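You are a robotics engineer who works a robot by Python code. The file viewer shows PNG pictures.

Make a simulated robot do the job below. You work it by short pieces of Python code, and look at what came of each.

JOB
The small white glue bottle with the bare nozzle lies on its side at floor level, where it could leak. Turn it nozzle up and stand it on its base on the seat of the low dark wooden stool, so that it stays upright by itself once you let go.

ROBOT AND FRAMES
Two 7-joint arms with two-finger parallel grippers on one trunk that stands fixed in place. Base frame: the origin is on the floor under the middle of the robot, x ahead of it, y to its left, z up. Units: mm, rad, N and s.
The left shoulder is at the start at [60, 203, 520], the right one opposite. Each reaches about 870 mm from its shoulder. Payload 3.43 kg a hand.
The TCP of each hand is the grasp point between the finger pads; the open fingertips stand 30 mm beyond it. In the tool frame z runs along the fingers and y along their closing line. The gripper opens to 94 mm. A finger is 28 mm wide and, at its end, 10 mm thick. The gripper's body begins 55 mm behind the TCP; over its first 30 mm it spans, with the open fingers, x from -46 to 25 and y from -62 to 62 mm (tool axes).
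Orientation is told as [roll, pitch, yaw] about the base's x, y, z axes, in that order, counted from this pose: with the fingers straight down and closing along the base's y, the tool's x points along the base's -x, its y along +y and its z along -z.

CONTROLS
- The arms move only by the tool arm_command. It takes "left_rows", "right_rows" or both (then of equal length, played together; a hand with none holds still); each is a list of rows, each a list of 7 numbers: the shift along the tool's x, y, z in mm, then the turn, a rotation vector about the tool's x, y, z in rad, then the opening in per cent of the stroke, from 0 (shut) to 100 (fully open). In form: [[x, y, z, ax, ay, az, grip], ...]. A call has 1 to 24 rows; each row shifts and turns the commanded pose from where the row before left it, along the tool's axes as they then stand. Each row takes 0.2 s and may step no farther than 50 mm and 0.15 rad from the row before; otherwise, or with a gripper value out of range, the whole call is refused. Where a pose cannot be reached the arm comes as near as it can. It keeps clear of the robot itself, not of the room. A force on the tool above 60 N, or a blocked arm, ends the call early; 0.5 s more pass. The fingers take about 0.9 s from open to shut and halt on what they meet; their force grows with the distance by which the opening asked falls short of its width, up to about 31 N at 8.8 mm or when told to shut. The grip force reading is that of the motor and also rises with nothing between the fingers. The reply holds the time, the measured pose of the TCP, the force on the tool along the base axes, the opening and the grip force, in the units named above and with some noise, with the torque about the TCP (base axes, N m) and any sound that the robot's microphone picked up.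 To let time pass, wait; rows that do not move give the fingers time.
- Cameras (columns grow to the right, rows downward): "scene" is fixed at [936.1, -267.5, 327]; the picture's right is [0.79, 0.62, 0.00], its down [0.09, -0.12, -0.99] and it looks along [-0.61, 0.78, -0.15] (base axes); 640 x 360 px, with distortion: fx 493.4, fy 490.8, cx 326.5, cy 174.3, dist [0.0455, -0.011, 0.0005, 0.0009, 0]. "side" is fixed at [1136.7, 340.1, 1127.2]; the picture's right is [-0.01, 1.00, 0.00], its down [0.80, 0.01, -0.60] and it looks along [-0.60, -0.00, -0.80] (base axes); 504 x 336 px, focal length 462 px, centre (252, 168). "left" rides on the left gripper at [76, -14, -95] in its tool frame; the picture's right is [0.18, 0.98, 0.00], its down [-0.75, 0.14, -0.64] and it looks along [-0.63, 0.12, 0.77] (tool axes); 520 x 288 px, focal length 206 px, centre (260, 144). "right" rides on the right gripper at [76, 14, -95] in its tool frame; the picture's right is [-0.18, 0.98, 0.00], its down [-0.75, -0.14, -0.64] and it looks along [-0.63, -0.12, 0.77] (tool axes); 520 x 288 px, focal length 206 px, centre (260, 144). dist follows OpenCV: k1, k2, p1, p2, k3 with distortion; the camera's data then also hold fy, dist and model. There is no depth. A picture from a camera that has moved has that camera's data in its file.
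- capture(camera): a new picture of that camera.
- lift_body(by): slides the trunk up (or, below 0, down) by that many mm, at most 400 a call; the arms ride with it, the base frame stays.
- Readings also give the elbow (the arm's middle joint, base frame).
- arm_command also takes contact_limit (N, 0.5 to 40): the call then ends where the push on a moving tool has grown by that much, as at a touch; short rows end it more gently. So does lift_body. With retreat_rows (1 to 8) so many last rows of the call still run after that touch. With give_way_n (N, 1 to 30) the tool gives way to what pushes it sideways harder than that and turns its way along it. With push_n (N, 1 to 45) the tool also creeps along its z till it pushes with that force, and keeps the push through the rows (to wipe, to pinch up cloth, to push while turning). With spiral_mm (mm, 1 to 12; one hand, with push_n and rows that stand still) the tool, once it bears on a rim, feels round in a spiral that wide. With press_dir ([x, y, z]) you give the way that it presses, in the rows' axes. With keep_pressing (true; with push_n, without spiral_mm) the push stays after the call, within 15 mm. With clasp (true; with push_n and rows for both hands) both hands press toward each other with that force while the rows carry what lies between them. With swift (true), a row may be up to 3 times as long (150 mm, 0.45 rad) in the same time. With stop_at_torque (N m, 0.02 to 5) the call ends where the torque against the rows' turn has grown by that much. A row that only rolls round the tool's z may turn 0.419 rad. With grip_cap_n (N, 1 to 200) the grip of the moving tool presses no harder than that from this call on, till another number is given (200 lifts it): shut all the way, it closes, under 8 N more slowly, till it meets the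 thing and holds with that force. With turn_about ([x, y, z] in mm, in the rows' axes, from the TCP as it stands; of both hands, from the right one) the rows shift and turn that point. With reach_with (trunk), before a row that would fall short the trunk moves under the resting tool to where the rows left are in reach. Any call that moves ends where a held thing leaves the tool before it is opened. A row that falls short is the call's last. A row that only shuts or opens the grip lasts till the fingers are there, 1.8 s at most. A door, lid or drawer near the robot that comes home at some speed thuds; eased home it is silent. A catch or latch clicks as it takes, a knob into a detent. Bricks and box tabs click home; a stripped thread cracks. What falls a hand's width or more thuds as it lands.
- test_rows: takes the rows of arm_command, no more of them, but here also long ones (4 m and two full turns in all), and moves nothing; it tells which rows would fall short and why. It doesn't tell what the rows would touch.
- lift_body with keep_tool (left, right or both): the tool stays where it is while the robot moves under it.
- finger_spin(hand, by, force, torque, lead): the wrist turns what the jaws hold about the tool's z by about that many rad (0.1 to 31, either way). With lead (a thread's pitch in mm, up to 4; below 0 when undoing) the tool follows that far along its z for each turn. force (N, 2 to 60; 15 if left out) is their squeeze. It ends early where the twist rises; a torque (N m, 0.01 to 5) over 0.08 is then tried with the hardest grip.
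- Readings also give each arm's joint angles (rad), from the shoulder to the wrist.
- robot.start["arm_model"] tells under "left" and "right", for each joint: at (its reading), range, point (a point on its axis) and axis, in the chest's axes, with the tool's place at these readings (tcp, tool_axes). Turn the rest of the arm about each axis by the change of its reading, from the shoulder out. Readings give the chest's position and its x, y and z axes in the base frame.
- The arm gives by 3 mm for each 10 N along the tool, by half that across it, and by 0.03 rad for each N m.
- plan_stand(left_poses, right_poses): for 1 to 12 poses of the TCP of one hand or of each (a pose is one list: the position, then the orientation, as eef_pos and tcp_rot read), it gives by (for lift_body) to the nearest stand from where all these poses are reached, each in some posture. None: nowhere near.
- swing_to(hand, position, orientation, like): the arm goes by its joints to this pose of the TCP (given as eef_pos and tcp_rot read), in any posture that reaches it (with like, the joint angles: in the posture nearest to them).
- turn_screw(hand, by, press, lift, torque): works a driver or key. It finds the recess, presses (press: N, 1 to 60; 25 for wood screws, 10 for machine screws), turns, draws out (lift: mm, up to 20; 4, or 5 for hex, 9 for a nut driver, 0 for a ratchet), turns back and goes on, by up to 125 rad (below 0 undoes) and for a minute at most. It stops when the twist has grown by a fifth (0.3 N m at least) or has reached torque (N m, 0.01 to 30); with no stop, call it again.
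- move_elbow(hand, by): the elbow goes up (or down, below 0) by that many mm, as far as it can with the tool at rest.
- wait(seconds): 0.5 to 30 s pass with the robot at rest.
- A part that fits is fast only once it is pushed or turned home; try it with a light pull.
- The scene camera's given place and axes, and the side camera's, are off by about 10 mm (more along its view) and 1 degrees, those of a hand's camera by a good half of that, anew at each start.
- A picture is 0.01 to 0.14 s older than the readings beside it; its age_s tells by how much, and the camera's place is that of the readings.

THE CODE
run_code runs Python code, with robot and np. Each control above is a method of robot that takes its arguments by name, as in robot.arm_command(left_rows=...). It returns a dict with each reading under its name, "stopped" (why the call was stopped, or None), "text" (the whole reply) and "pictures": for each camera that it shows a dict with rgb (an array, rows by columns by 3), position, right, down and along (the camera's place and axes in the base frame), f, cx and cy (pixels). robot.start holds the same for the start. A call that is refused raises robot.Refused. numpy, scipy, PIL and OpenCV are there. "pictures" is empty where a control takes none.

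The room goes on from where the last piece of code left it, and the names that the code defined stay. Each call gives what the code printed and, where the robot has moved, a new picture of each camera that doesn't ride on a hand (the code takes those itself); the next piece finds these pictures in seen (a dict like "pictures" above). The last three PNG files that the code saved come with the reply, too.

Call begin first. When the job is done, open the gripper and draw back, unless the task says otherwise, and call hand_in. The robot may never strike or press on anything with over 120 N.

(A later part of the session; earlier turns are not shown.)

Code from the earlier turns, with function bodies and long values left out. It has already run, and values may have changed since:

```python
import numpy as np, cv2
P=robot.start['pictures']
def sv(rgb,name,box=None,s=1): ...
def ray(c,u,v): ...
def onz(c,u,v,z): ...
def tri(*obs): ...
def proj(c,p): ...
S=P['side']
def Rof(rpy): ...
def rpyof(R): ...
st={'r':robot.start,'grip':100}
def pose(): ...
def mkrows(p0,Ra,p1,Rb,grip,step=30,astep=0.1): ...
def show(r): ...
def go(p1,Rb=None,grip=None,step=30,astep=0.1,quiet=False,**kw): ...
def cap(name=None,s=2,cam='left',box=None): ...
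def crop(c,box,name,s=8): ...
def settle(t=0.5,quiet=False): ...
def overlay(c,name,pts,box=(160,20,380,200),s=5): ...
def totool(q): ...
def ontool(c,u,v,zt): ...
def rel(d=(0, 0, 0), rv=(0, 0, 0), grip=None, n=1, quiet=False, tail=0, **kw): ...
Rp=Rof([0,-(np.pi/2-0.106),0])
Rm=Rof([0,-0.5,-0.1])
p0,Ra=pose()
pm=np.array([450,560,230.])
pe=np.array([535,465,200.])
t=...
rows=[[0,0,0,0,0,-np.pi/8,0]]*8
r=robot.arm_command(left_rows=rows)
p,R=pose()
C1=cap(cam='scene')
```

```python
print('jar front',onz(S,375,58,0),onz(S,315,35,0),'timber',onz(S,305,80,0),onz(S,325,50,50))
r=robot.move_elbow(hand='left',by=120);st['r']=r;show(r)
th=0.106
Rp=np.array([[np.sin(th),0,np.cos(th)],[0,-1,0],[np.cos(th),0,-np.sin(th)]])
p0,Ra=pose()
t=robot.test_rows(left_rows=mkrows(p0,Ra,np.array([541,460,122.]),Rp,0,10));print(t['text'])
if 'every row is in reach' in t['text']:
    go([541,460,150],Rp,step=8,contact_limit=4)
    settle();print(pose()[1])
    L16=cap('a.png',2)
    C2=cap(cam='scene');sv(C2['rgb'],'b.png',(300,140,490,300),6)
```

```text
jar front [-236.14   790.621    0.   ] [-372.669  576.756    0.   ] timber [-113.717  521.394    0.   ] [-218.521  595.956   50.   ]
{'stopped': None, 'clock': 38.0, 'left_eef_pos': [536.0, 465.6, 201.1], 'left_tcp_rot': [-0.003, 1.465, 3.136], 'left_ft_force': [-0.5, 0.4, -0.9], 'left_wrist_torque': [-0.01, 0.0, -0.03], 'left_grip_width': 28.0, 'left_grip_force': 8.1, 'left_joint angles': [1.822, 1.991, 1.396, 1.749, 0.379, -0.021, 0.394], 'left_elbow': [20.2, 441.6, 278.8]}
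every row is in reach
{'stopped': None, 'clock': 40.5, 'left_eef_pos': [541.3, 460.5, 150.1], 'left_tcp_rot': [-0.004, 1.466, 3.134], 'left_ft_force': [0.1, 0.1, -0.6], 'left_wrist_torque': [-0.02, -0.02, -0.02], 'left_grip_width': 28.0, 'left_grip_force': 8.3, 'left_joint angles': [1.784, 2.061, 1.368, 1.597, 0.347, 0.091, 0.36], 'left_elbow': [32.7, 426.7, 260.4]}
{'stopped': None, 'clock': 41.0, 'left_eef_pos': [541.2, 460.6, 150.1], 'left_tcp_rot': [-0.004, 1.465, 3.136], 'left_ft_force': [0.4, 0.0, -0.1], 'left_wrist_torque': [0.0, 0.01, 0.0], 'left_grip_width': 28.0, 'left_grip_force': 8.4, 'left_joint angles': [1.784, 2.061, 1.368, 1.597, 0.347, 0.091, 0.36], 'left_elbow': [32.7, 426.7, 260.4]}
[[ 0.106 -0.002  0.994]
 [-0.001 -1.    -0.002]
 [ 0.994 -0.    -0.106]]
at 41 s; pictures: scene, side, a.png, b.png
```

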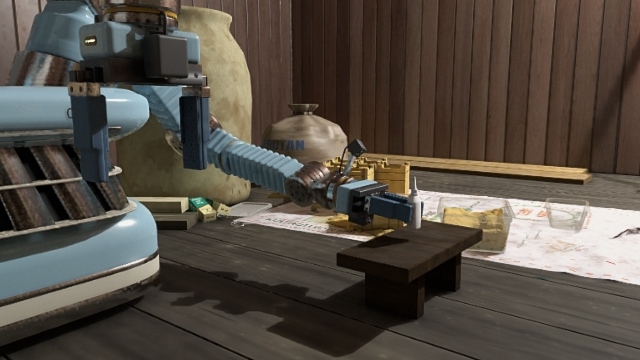

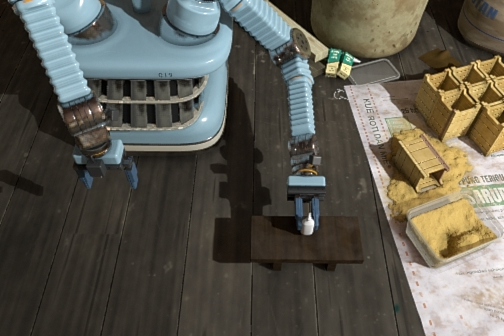

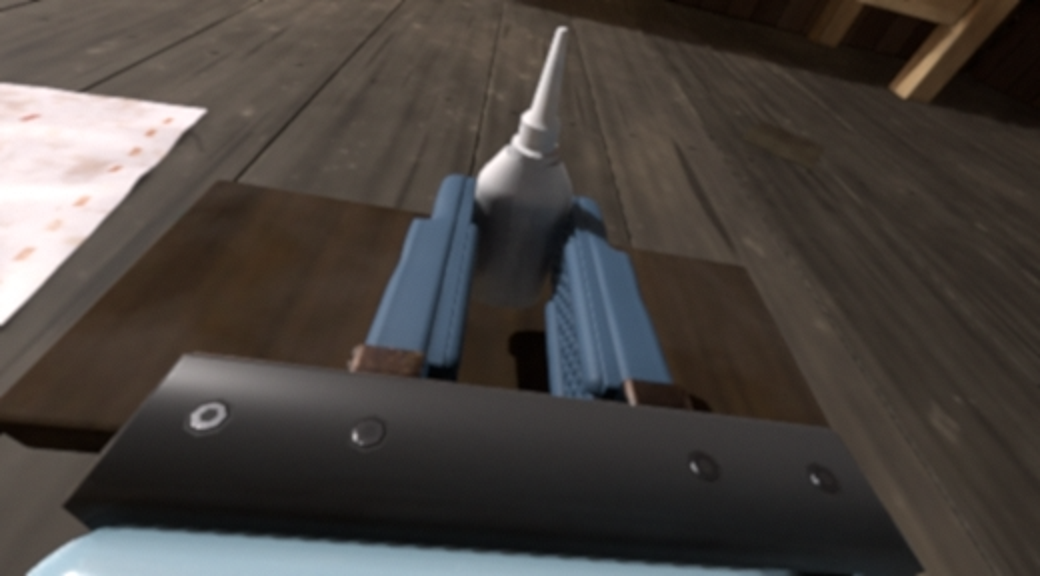

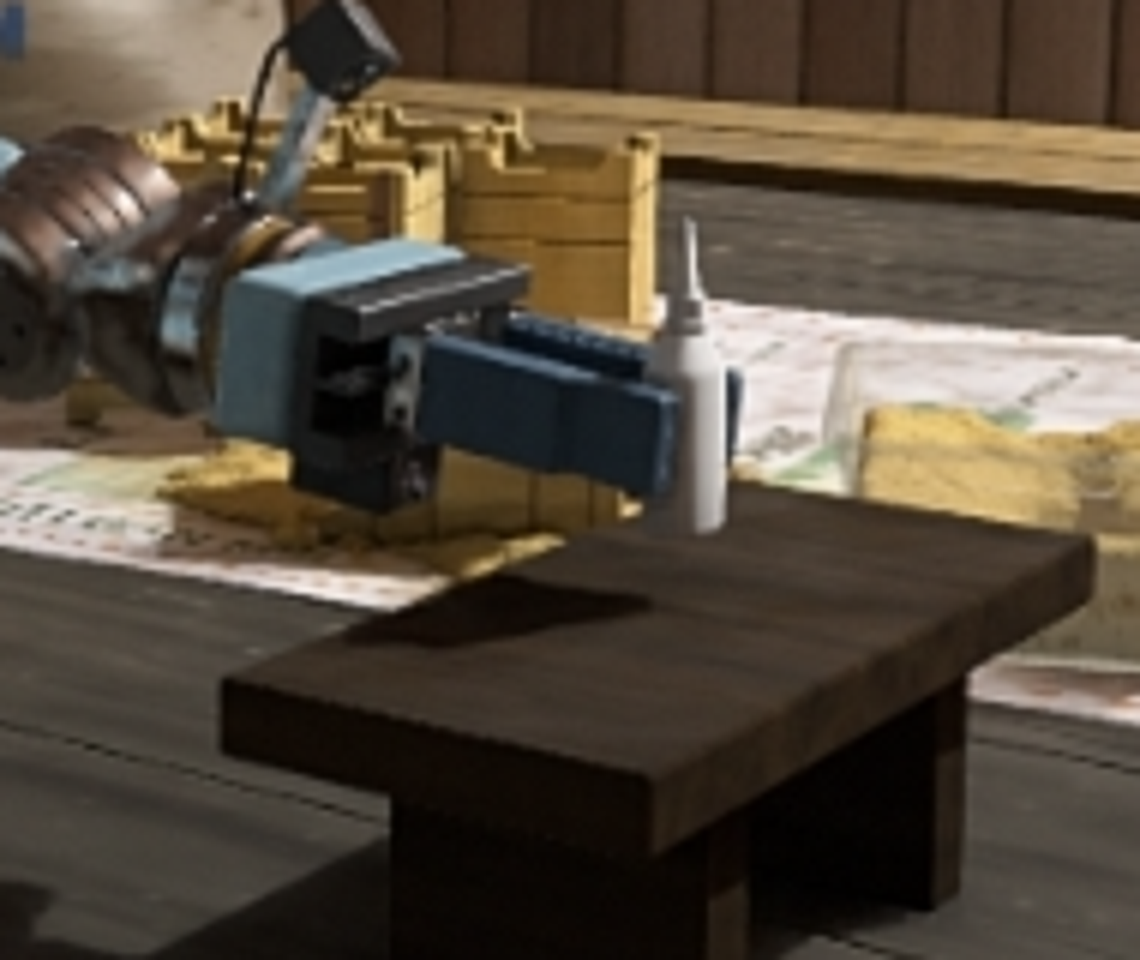

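```python
print('edge',onz(L16,25,214,100),onz(L16,55,217,100),'far',onz(L16,109,90.5,100),onz(L16,372.5,133.5,100))
r=rel([0,0,-14],n=7,contact_limit=2.5)
if not r['stopped']:
    r=rel([0,0,-14],n=18,contact_limit=2.0)
print(r['text'][:300])
settle(1.0);print(pose()[1])
L17=cap('a.png',2)
C3=cap(cam='scene');sv(C3['rgb'],'b.png',(300,140,490,300),6)
```

```text
edge [505.086 587.927 100.   ] [504.886 572.201 100.   ] far [631.286 605.129 100.   ] [629.503 321.579 100.   ]
{'stopped': None, 'clock': 42.8, 'left_eef_pos': [540.0, 458.6, 136.4], 'left_tcp_rot': [-0.004, 1.465, 3.136], 'left_ft_force': [-0.4, -0.3, -1.3], 'left_wrist_torque': [-0.01, 0.02, -0.01], 'left_grip_width': 28.0, 'left_grip_force': 8.2, 'left_joint angles': [1.772, 2.065, 1.347, 1.553, 0.445, 0.131, 0.258], 'left_elbow': [34.9, 427.5, 259.7]}
{'stopped': "stopped in row 8 (left hand): the force on the tool changed by as much as was asked; the commanded pose now lies on the row's line, as far along as the tool got", 'clock': 45.0, 'left_eef_pos': [541.4, 458.6, 132.2], 'left_tcp_rot': [-0.004, 1.466, 3.136], 'left_ft_force': [0.1, 0.6, 0.7], 'left_wrist_torque': [0.0, 0.01, -0.01], 'left_grip_width': 28.0, 'left_grip_force': 8.0, 'left_joint angles': [1.766, 2.061, 1.339, 1.538, 0.489, 0.145, 0.22], 'left_elbow': [36.4, 426.9, 262.9]}
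clock: 45.0
left_eef_pos: [541.4, 458.6, 132.2]
left_tcp_rot: [-0.004, 1.466, 3.136]
left_ft_force: [0.1, 0.6, 0.7]
left_wrist_torque: [0.0, 0.01, -0.01]
left_grip_width: 28.0
left_grip_force: 8.0
left_joint angles: [1.766, 2.061, 1.339, 1.538, 0.489, 0.145, 0.22]
left_elbow: [36.4, 426.9, 262.9]
ri
{'stopped': None, 'clock': 46.0, 'left_eef_pos': [541.3, 458.7, 132.2], 'left_tcp_rot': [-0.004, 1.466, 3.134], 'left_ft_force': [0.8, 1.1, -0.2], 'left_wrist_torque': [0.01, -0.02, 0.03], 'left_grip_width': 28.0, 'left_grip_force': 7.8, 'left_joint angles': [1.766, 2.061, 1.339, 1.538, 0.489, 0.145, 0.22], 'left_elbow': [36.4, 426.9, 262.9]}
[[ 0.105 -0.004  0.995]
 [-0.001 -1.    -0.004]
 [ 0.995 -0.    -0.105]]
at 46 s; pictures: scene, side, a.png, b.png
```

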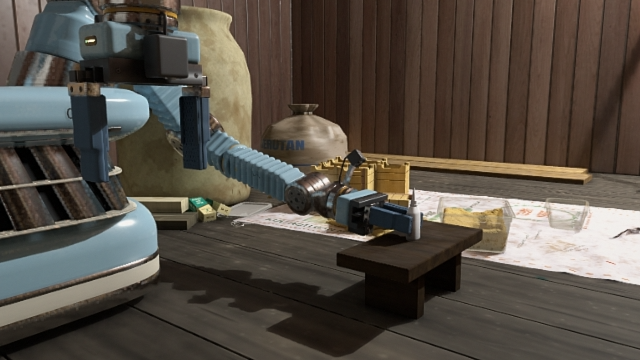

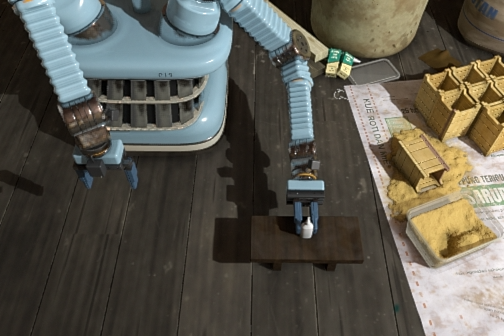

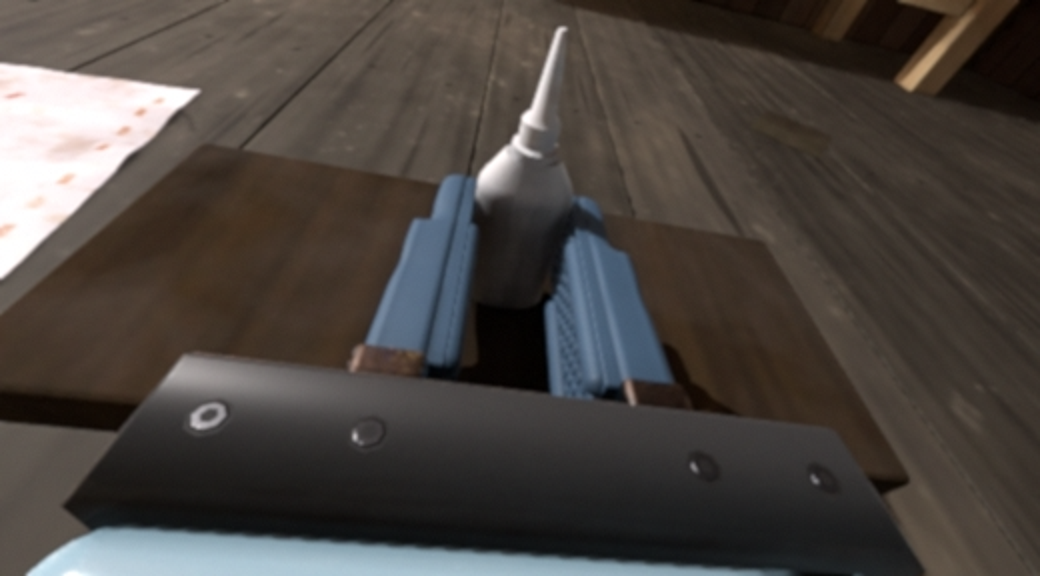

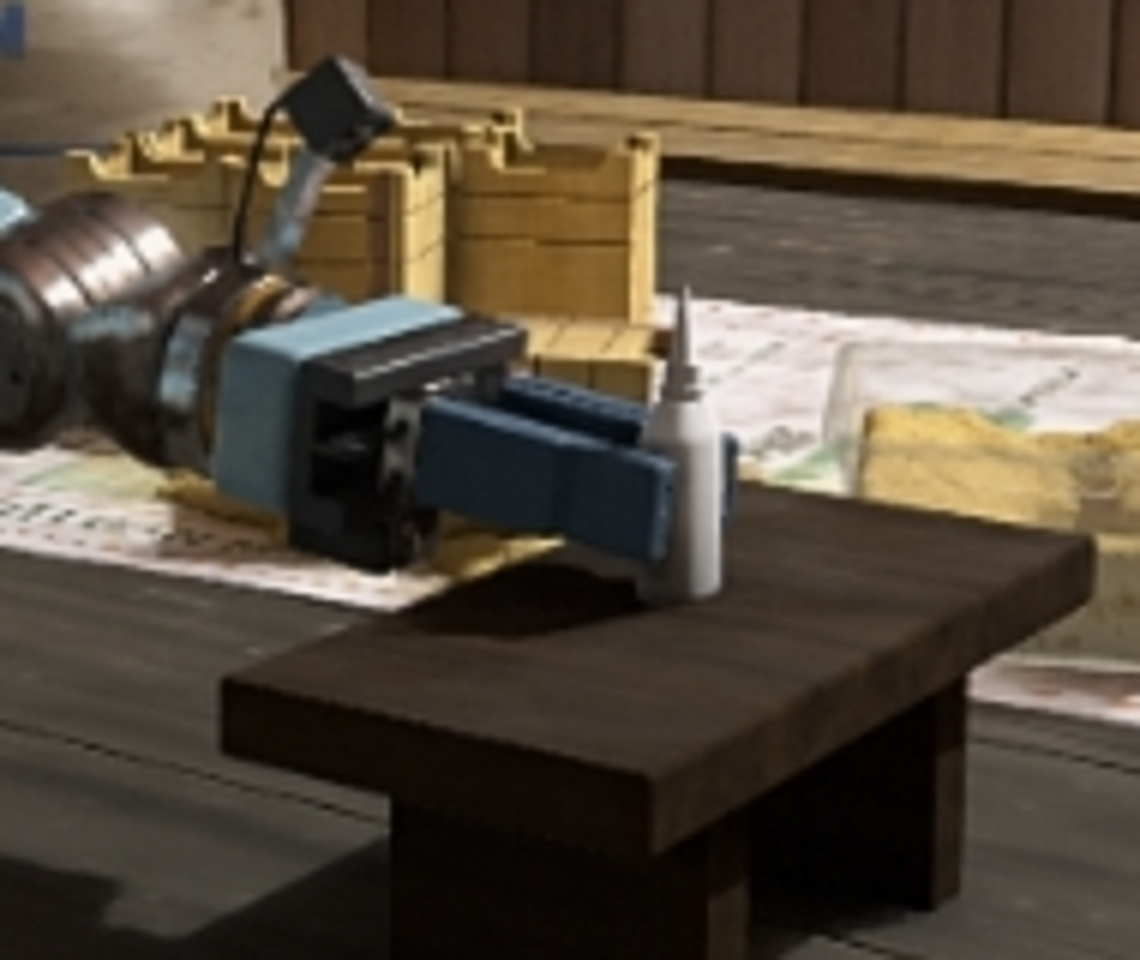

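```python
for i in range(4):
    r=rel([0,0,-0.8],n=2,contact_limit=4,quiet=True)
    r=settle(1.0,quiet=True)
    print(r['left_eef_pos'],r['left_ft_force'],r['left_wrist_torque'],r['left_grip_force'])
    if r['left_ft_force'][2]>1.5: break
L18=cap('a.png',2)
C4=cap(cam='scene');sv(C4['rgb'],'b.png',(370,175,450,255),12)
```

```text
[541.5, 458.8, 132.2] [-0.4, -0.2, 1.9] [0.01, -0.02, 0.03] 8.5
at 48 s; pictures: scene, side, a.png, b.png
```

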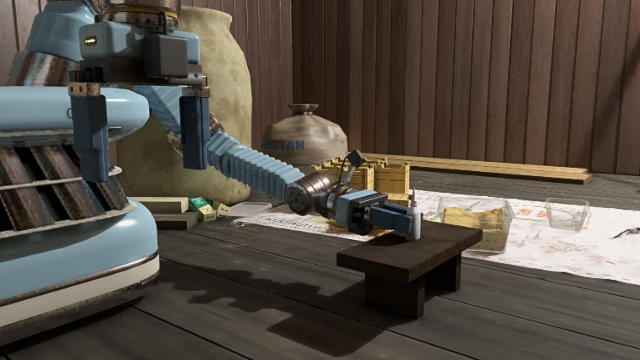

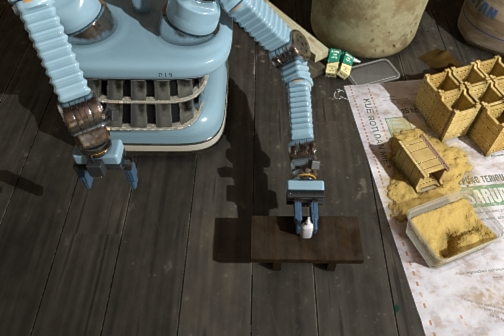

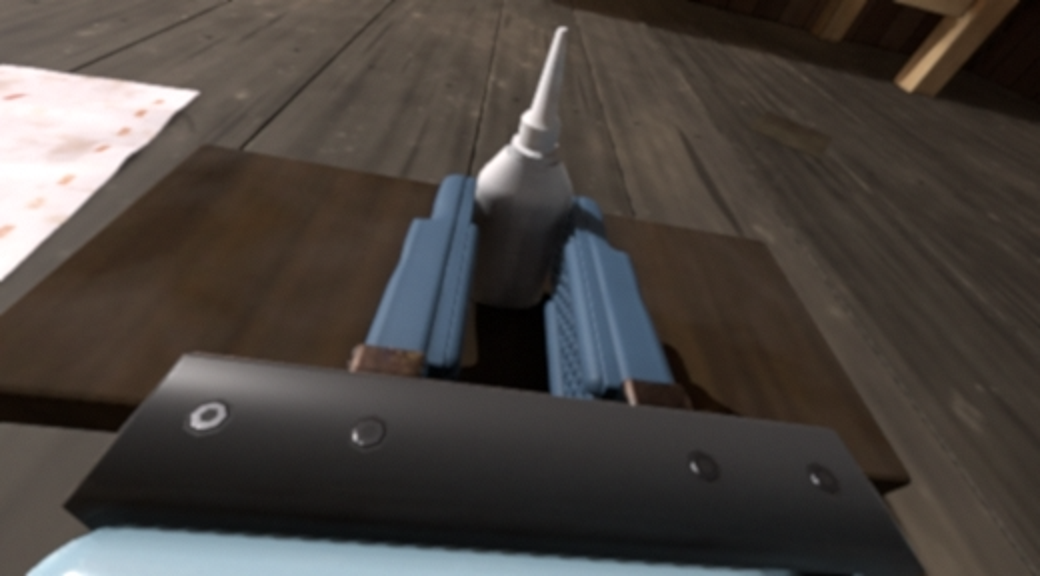

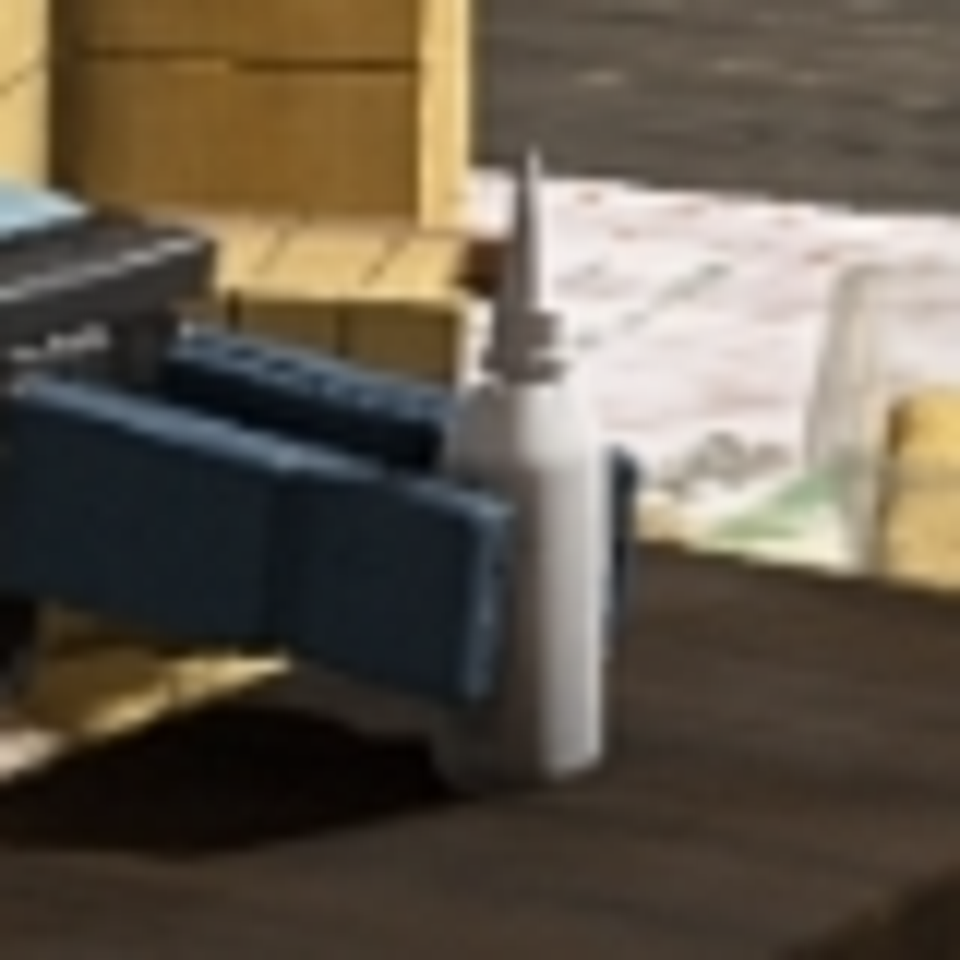

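```python
r=robot.arm_command(left_rows=[[0,0,0,0,0,0,g] for g in (34,38,44,52,62,72,72)]);st['r']=r;st['grip']=72
settle(1.0)
L19=cap('a.png',2)
C5=cap(cam='scene');sv(C5['rgb'],'b.png',(300,140,490,300),6)
p0,Ra=pose()
print(robot.test_rows(left_rows=mkrows(p0,Ra,p0+[-60,0,15],Ra,72,10)+mkrows(p0+[-60,0,15],Ra,p0+[-90,0,120],Ra,72,20))['text'])
```

```text
{'stopped': None, 'clock': 51.2, 'left_eef_pos': [541.4, 458.9, 129.5], 'left_tcp_rot': [-0.005, 1.47, 3.14], 'left_ft_force': [-0.3, 0.2, -0.5], 'left_wrist_torque': [0.02, 0.0, 0.01], 'left_grip_width': 67.8, 'left_grip_force': 0.1, 'left_joint angles': [1.768, 2.073, 1.346, 1.536, 0.485, 0.147, 0.213], 'left_elbow': [36.6, 424.2, 258.7]}
every row is in reach
at 51 s; pictures: scene, side, a.png, b.png
```

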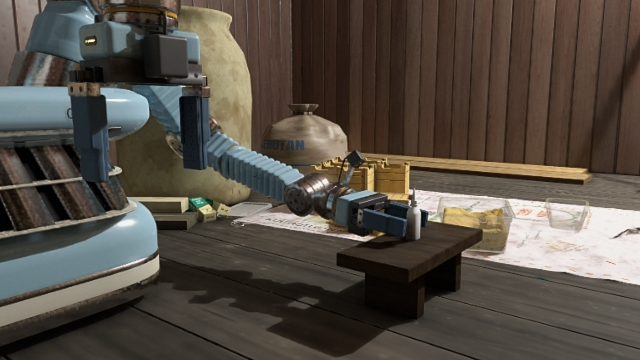

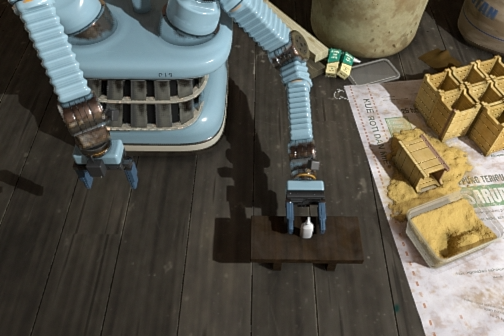

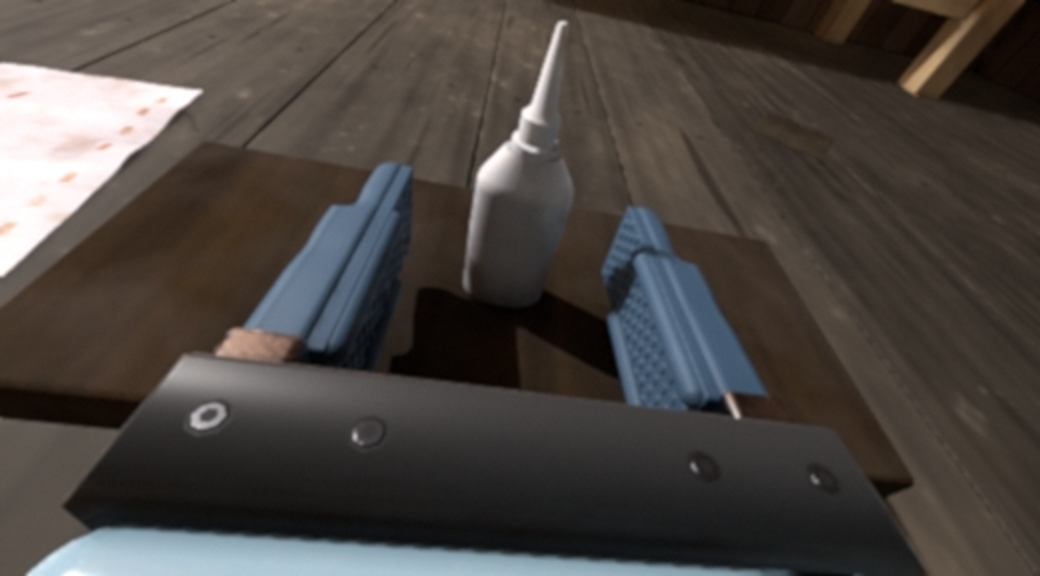

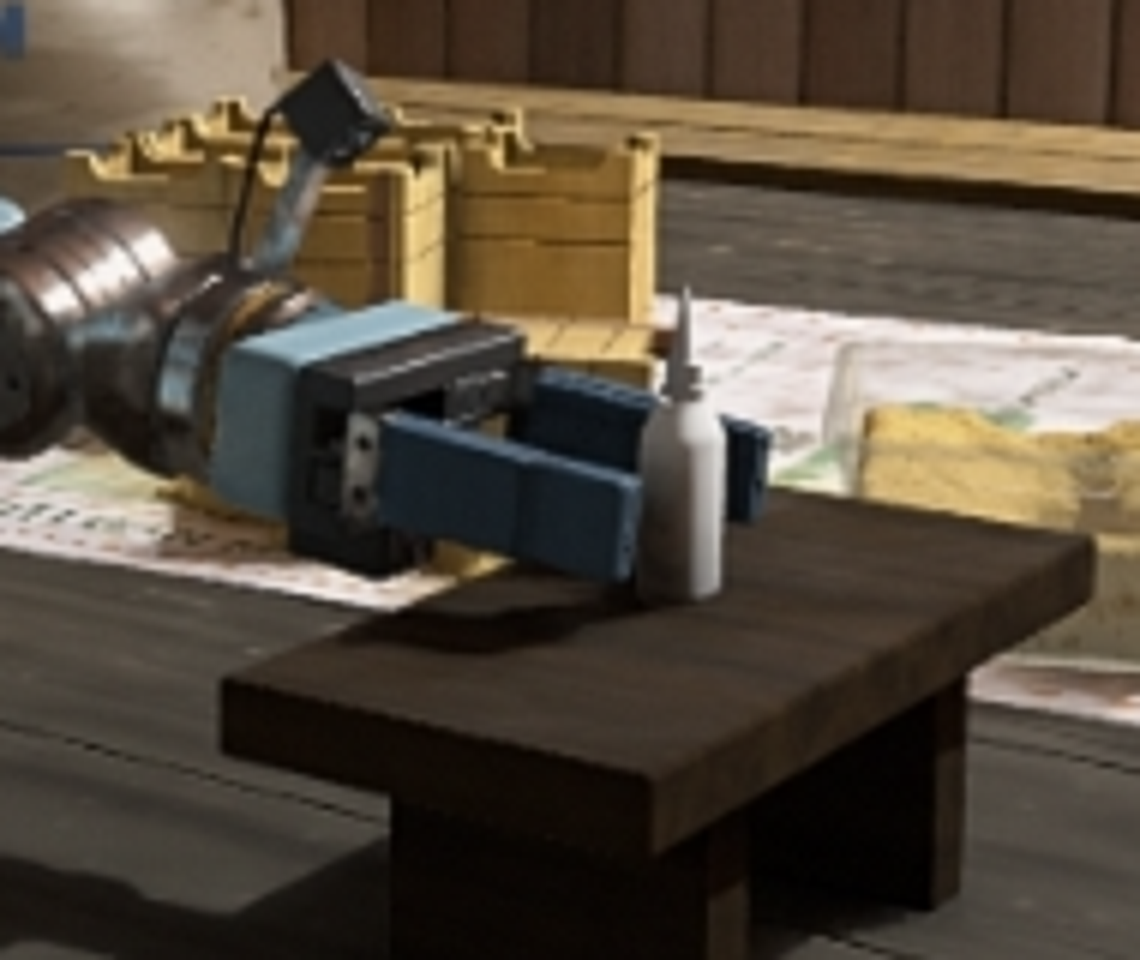

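```python
rel([-55,0,25],n=8,grip=100)
rel([-30,0,100],n=8)
settle(5)
L20=cap('a.png',2)
C6=cap(cam='scene');S6=cap(cam='side')
a=np.hstack([P['side']['rgb'],S6['rgb']]);sv(a,'b.png',None,1.6)
a=np.vstack([P['scene']['rgb'][120:330,120:620],C6['rgb'][120:330,120:620]]);sv(a,'c.png',None,2.4)
```

```text
{'stopped': None, 'clock': 53.3, 'left_eef_pos': [485.7, 459.3, 156.1], 'left_tcp_rot': [0.007, 1.466, -3.131], 'left_ft_force': [0.0, 0.0, -0.3], 'left_wrist_torque': [0.0, 0.0, -0.04], 'left_grip_width': 93.9, 'left_grip_force': 0.0, 'left_joint angles': [1.957, 2.021, 1.278, 1.745, 0.489, 0.106, 0.22], 'left_elbow': [-23.2, 426.2, 272.1]}
{'stopped': None, 'clock': 55.3, 'left_eef_pos': [455.3, 458.6, 255.6], 'left_tcp_rot': [0.006, 1.468, -3.133], 'left_ft_force': [0.1, -0.3, 0.2], 'left_wrist_torque': [0.02, -0.02, 0.02], 'left_grip_width': 93.9, 'left_grip_force': 0.0, 'left_joint angles': [2.082, 1.916, 1.365, 2.068, 0.541, -0.106, 0.279], 'left_elbow': [-64.4, 438.9, 304.9]}
{'stopped': None, 'clock': 60.3, 'left_eef_pos': [455.4, 458.7, 255.4], 'left_tcp_rot': [0.006, 1.468, -3.133], 'left_ft_force': [-0.6, -0.1, -0.3], 'left_wrist_torque': [0.0, 0.02, 0.01], 'left_grip_width': 93.9, 'left_grip_force': 0.0, 'left_joint angles': [2.082, 1.916, 1.363, 2.066, 0.541, -0.105, 0.279], 'left_elbow': [-63.2, 439.5, 301.9]}
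at 60 s; pictures: scene, side, a.png, b.png, c.png
```

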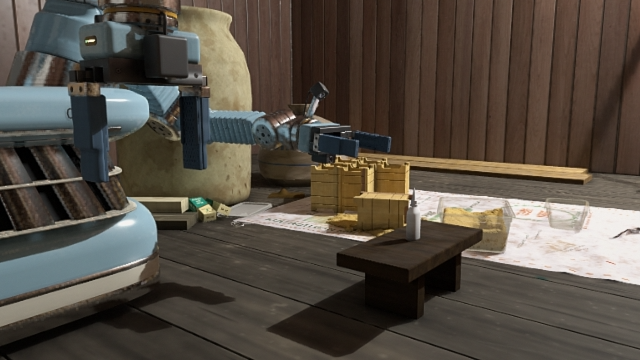

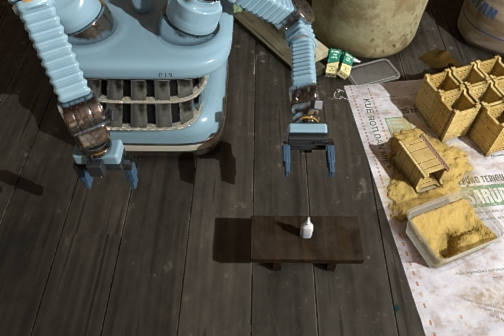

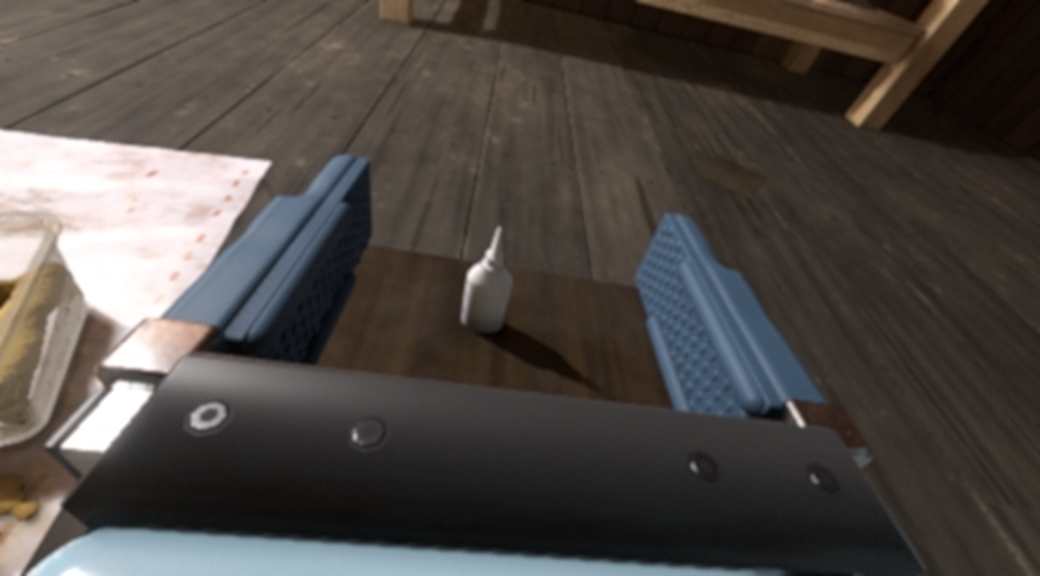

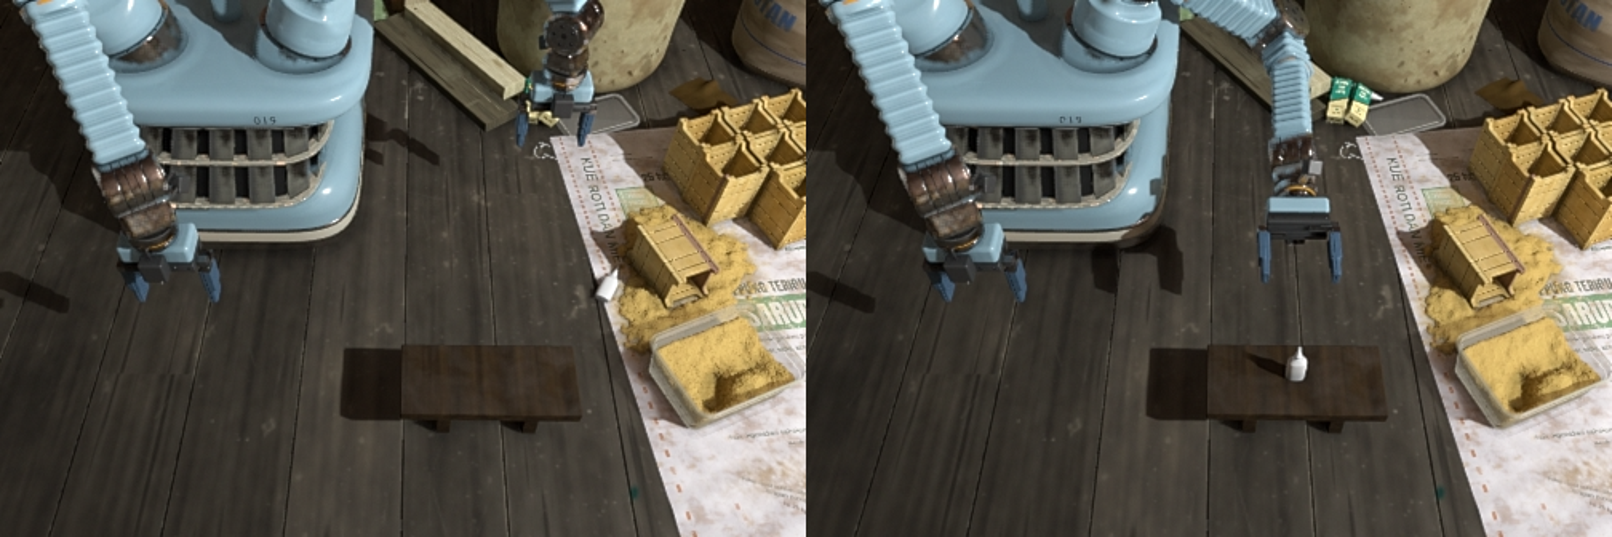

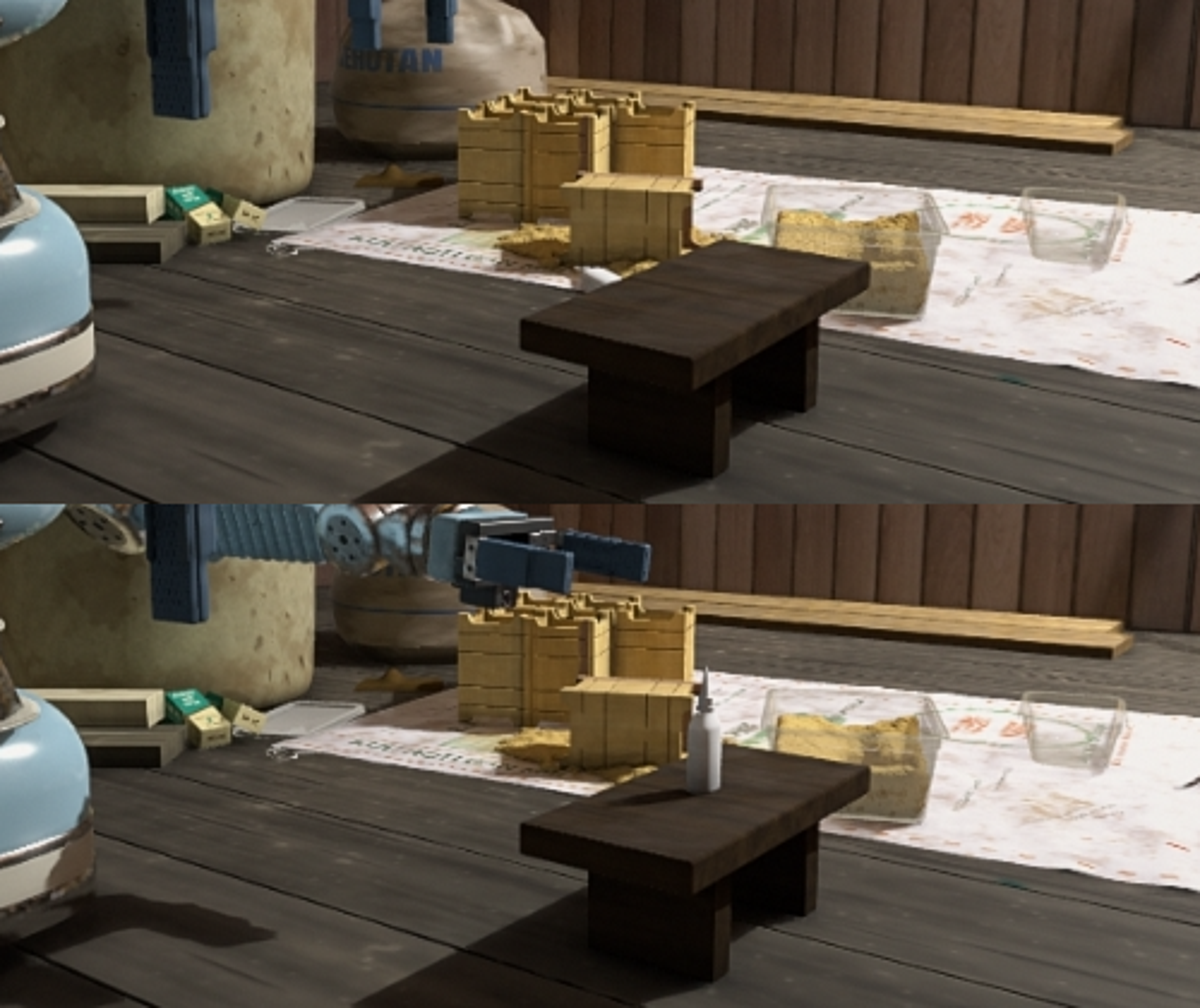

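```python
crop(S6,(310,30,410,110),'a.png',10)
crop(C6,(170,180,280,235),'b.png',10)
a=np.hstack([P['side']['rgb'][140:280,240:400],S6['rgb'][140:280,240:400]]);sv(a,'c.png',None,5)
```

```text
at 60 s; pictures: a.png, b.png, c.png
```

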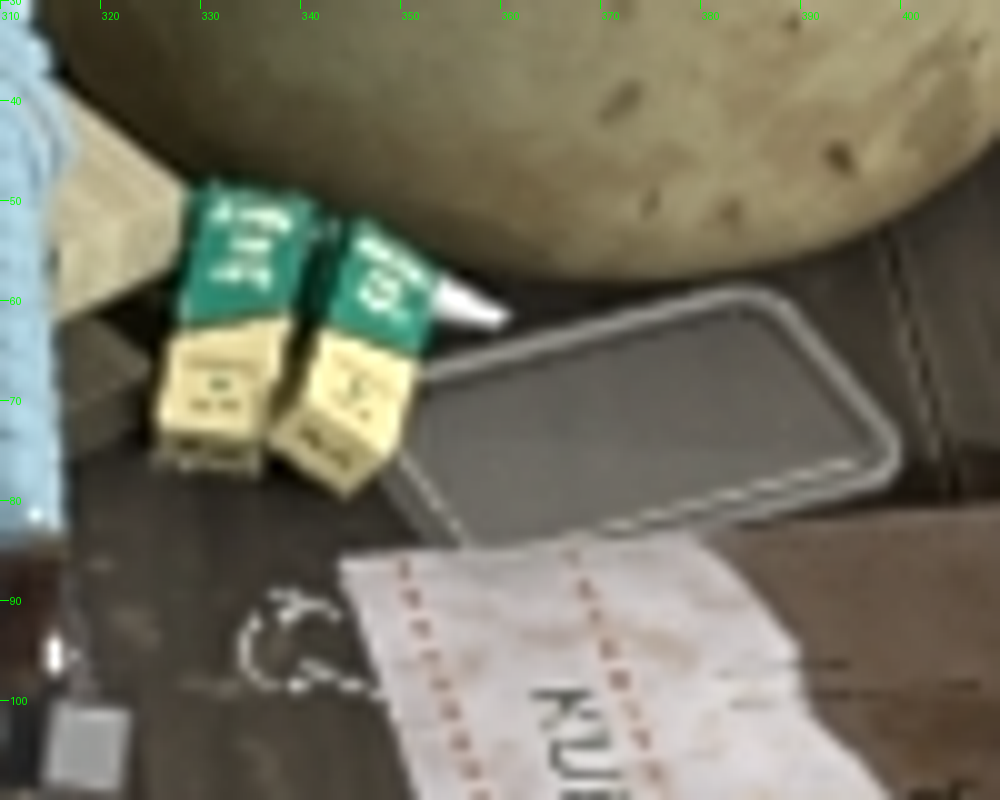

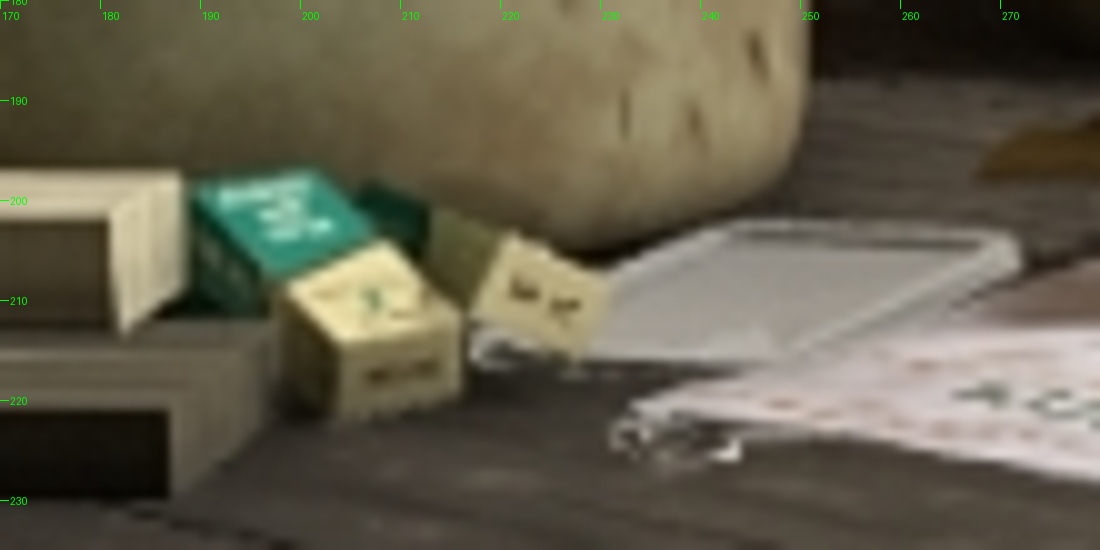

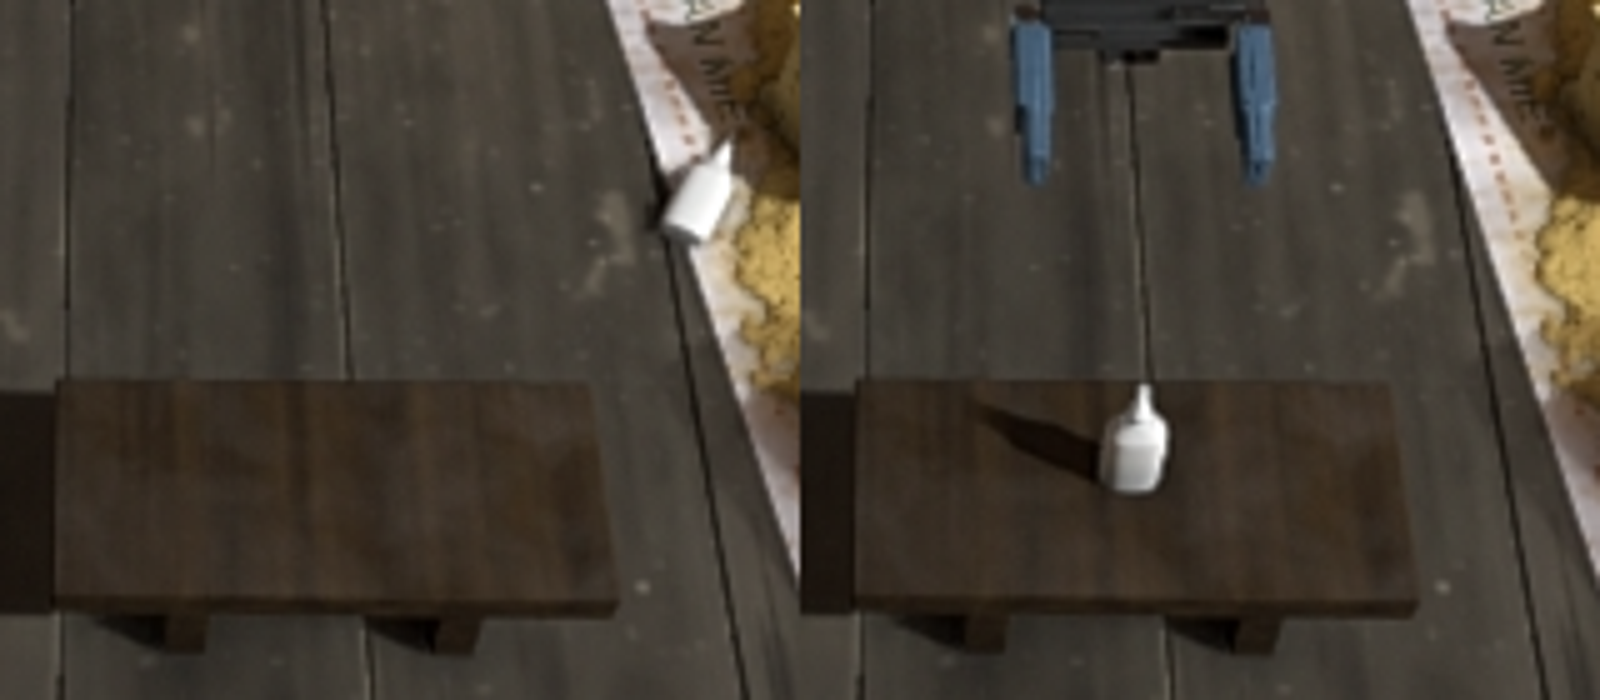

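Request:
hand_in()

```text
Handed in.
```

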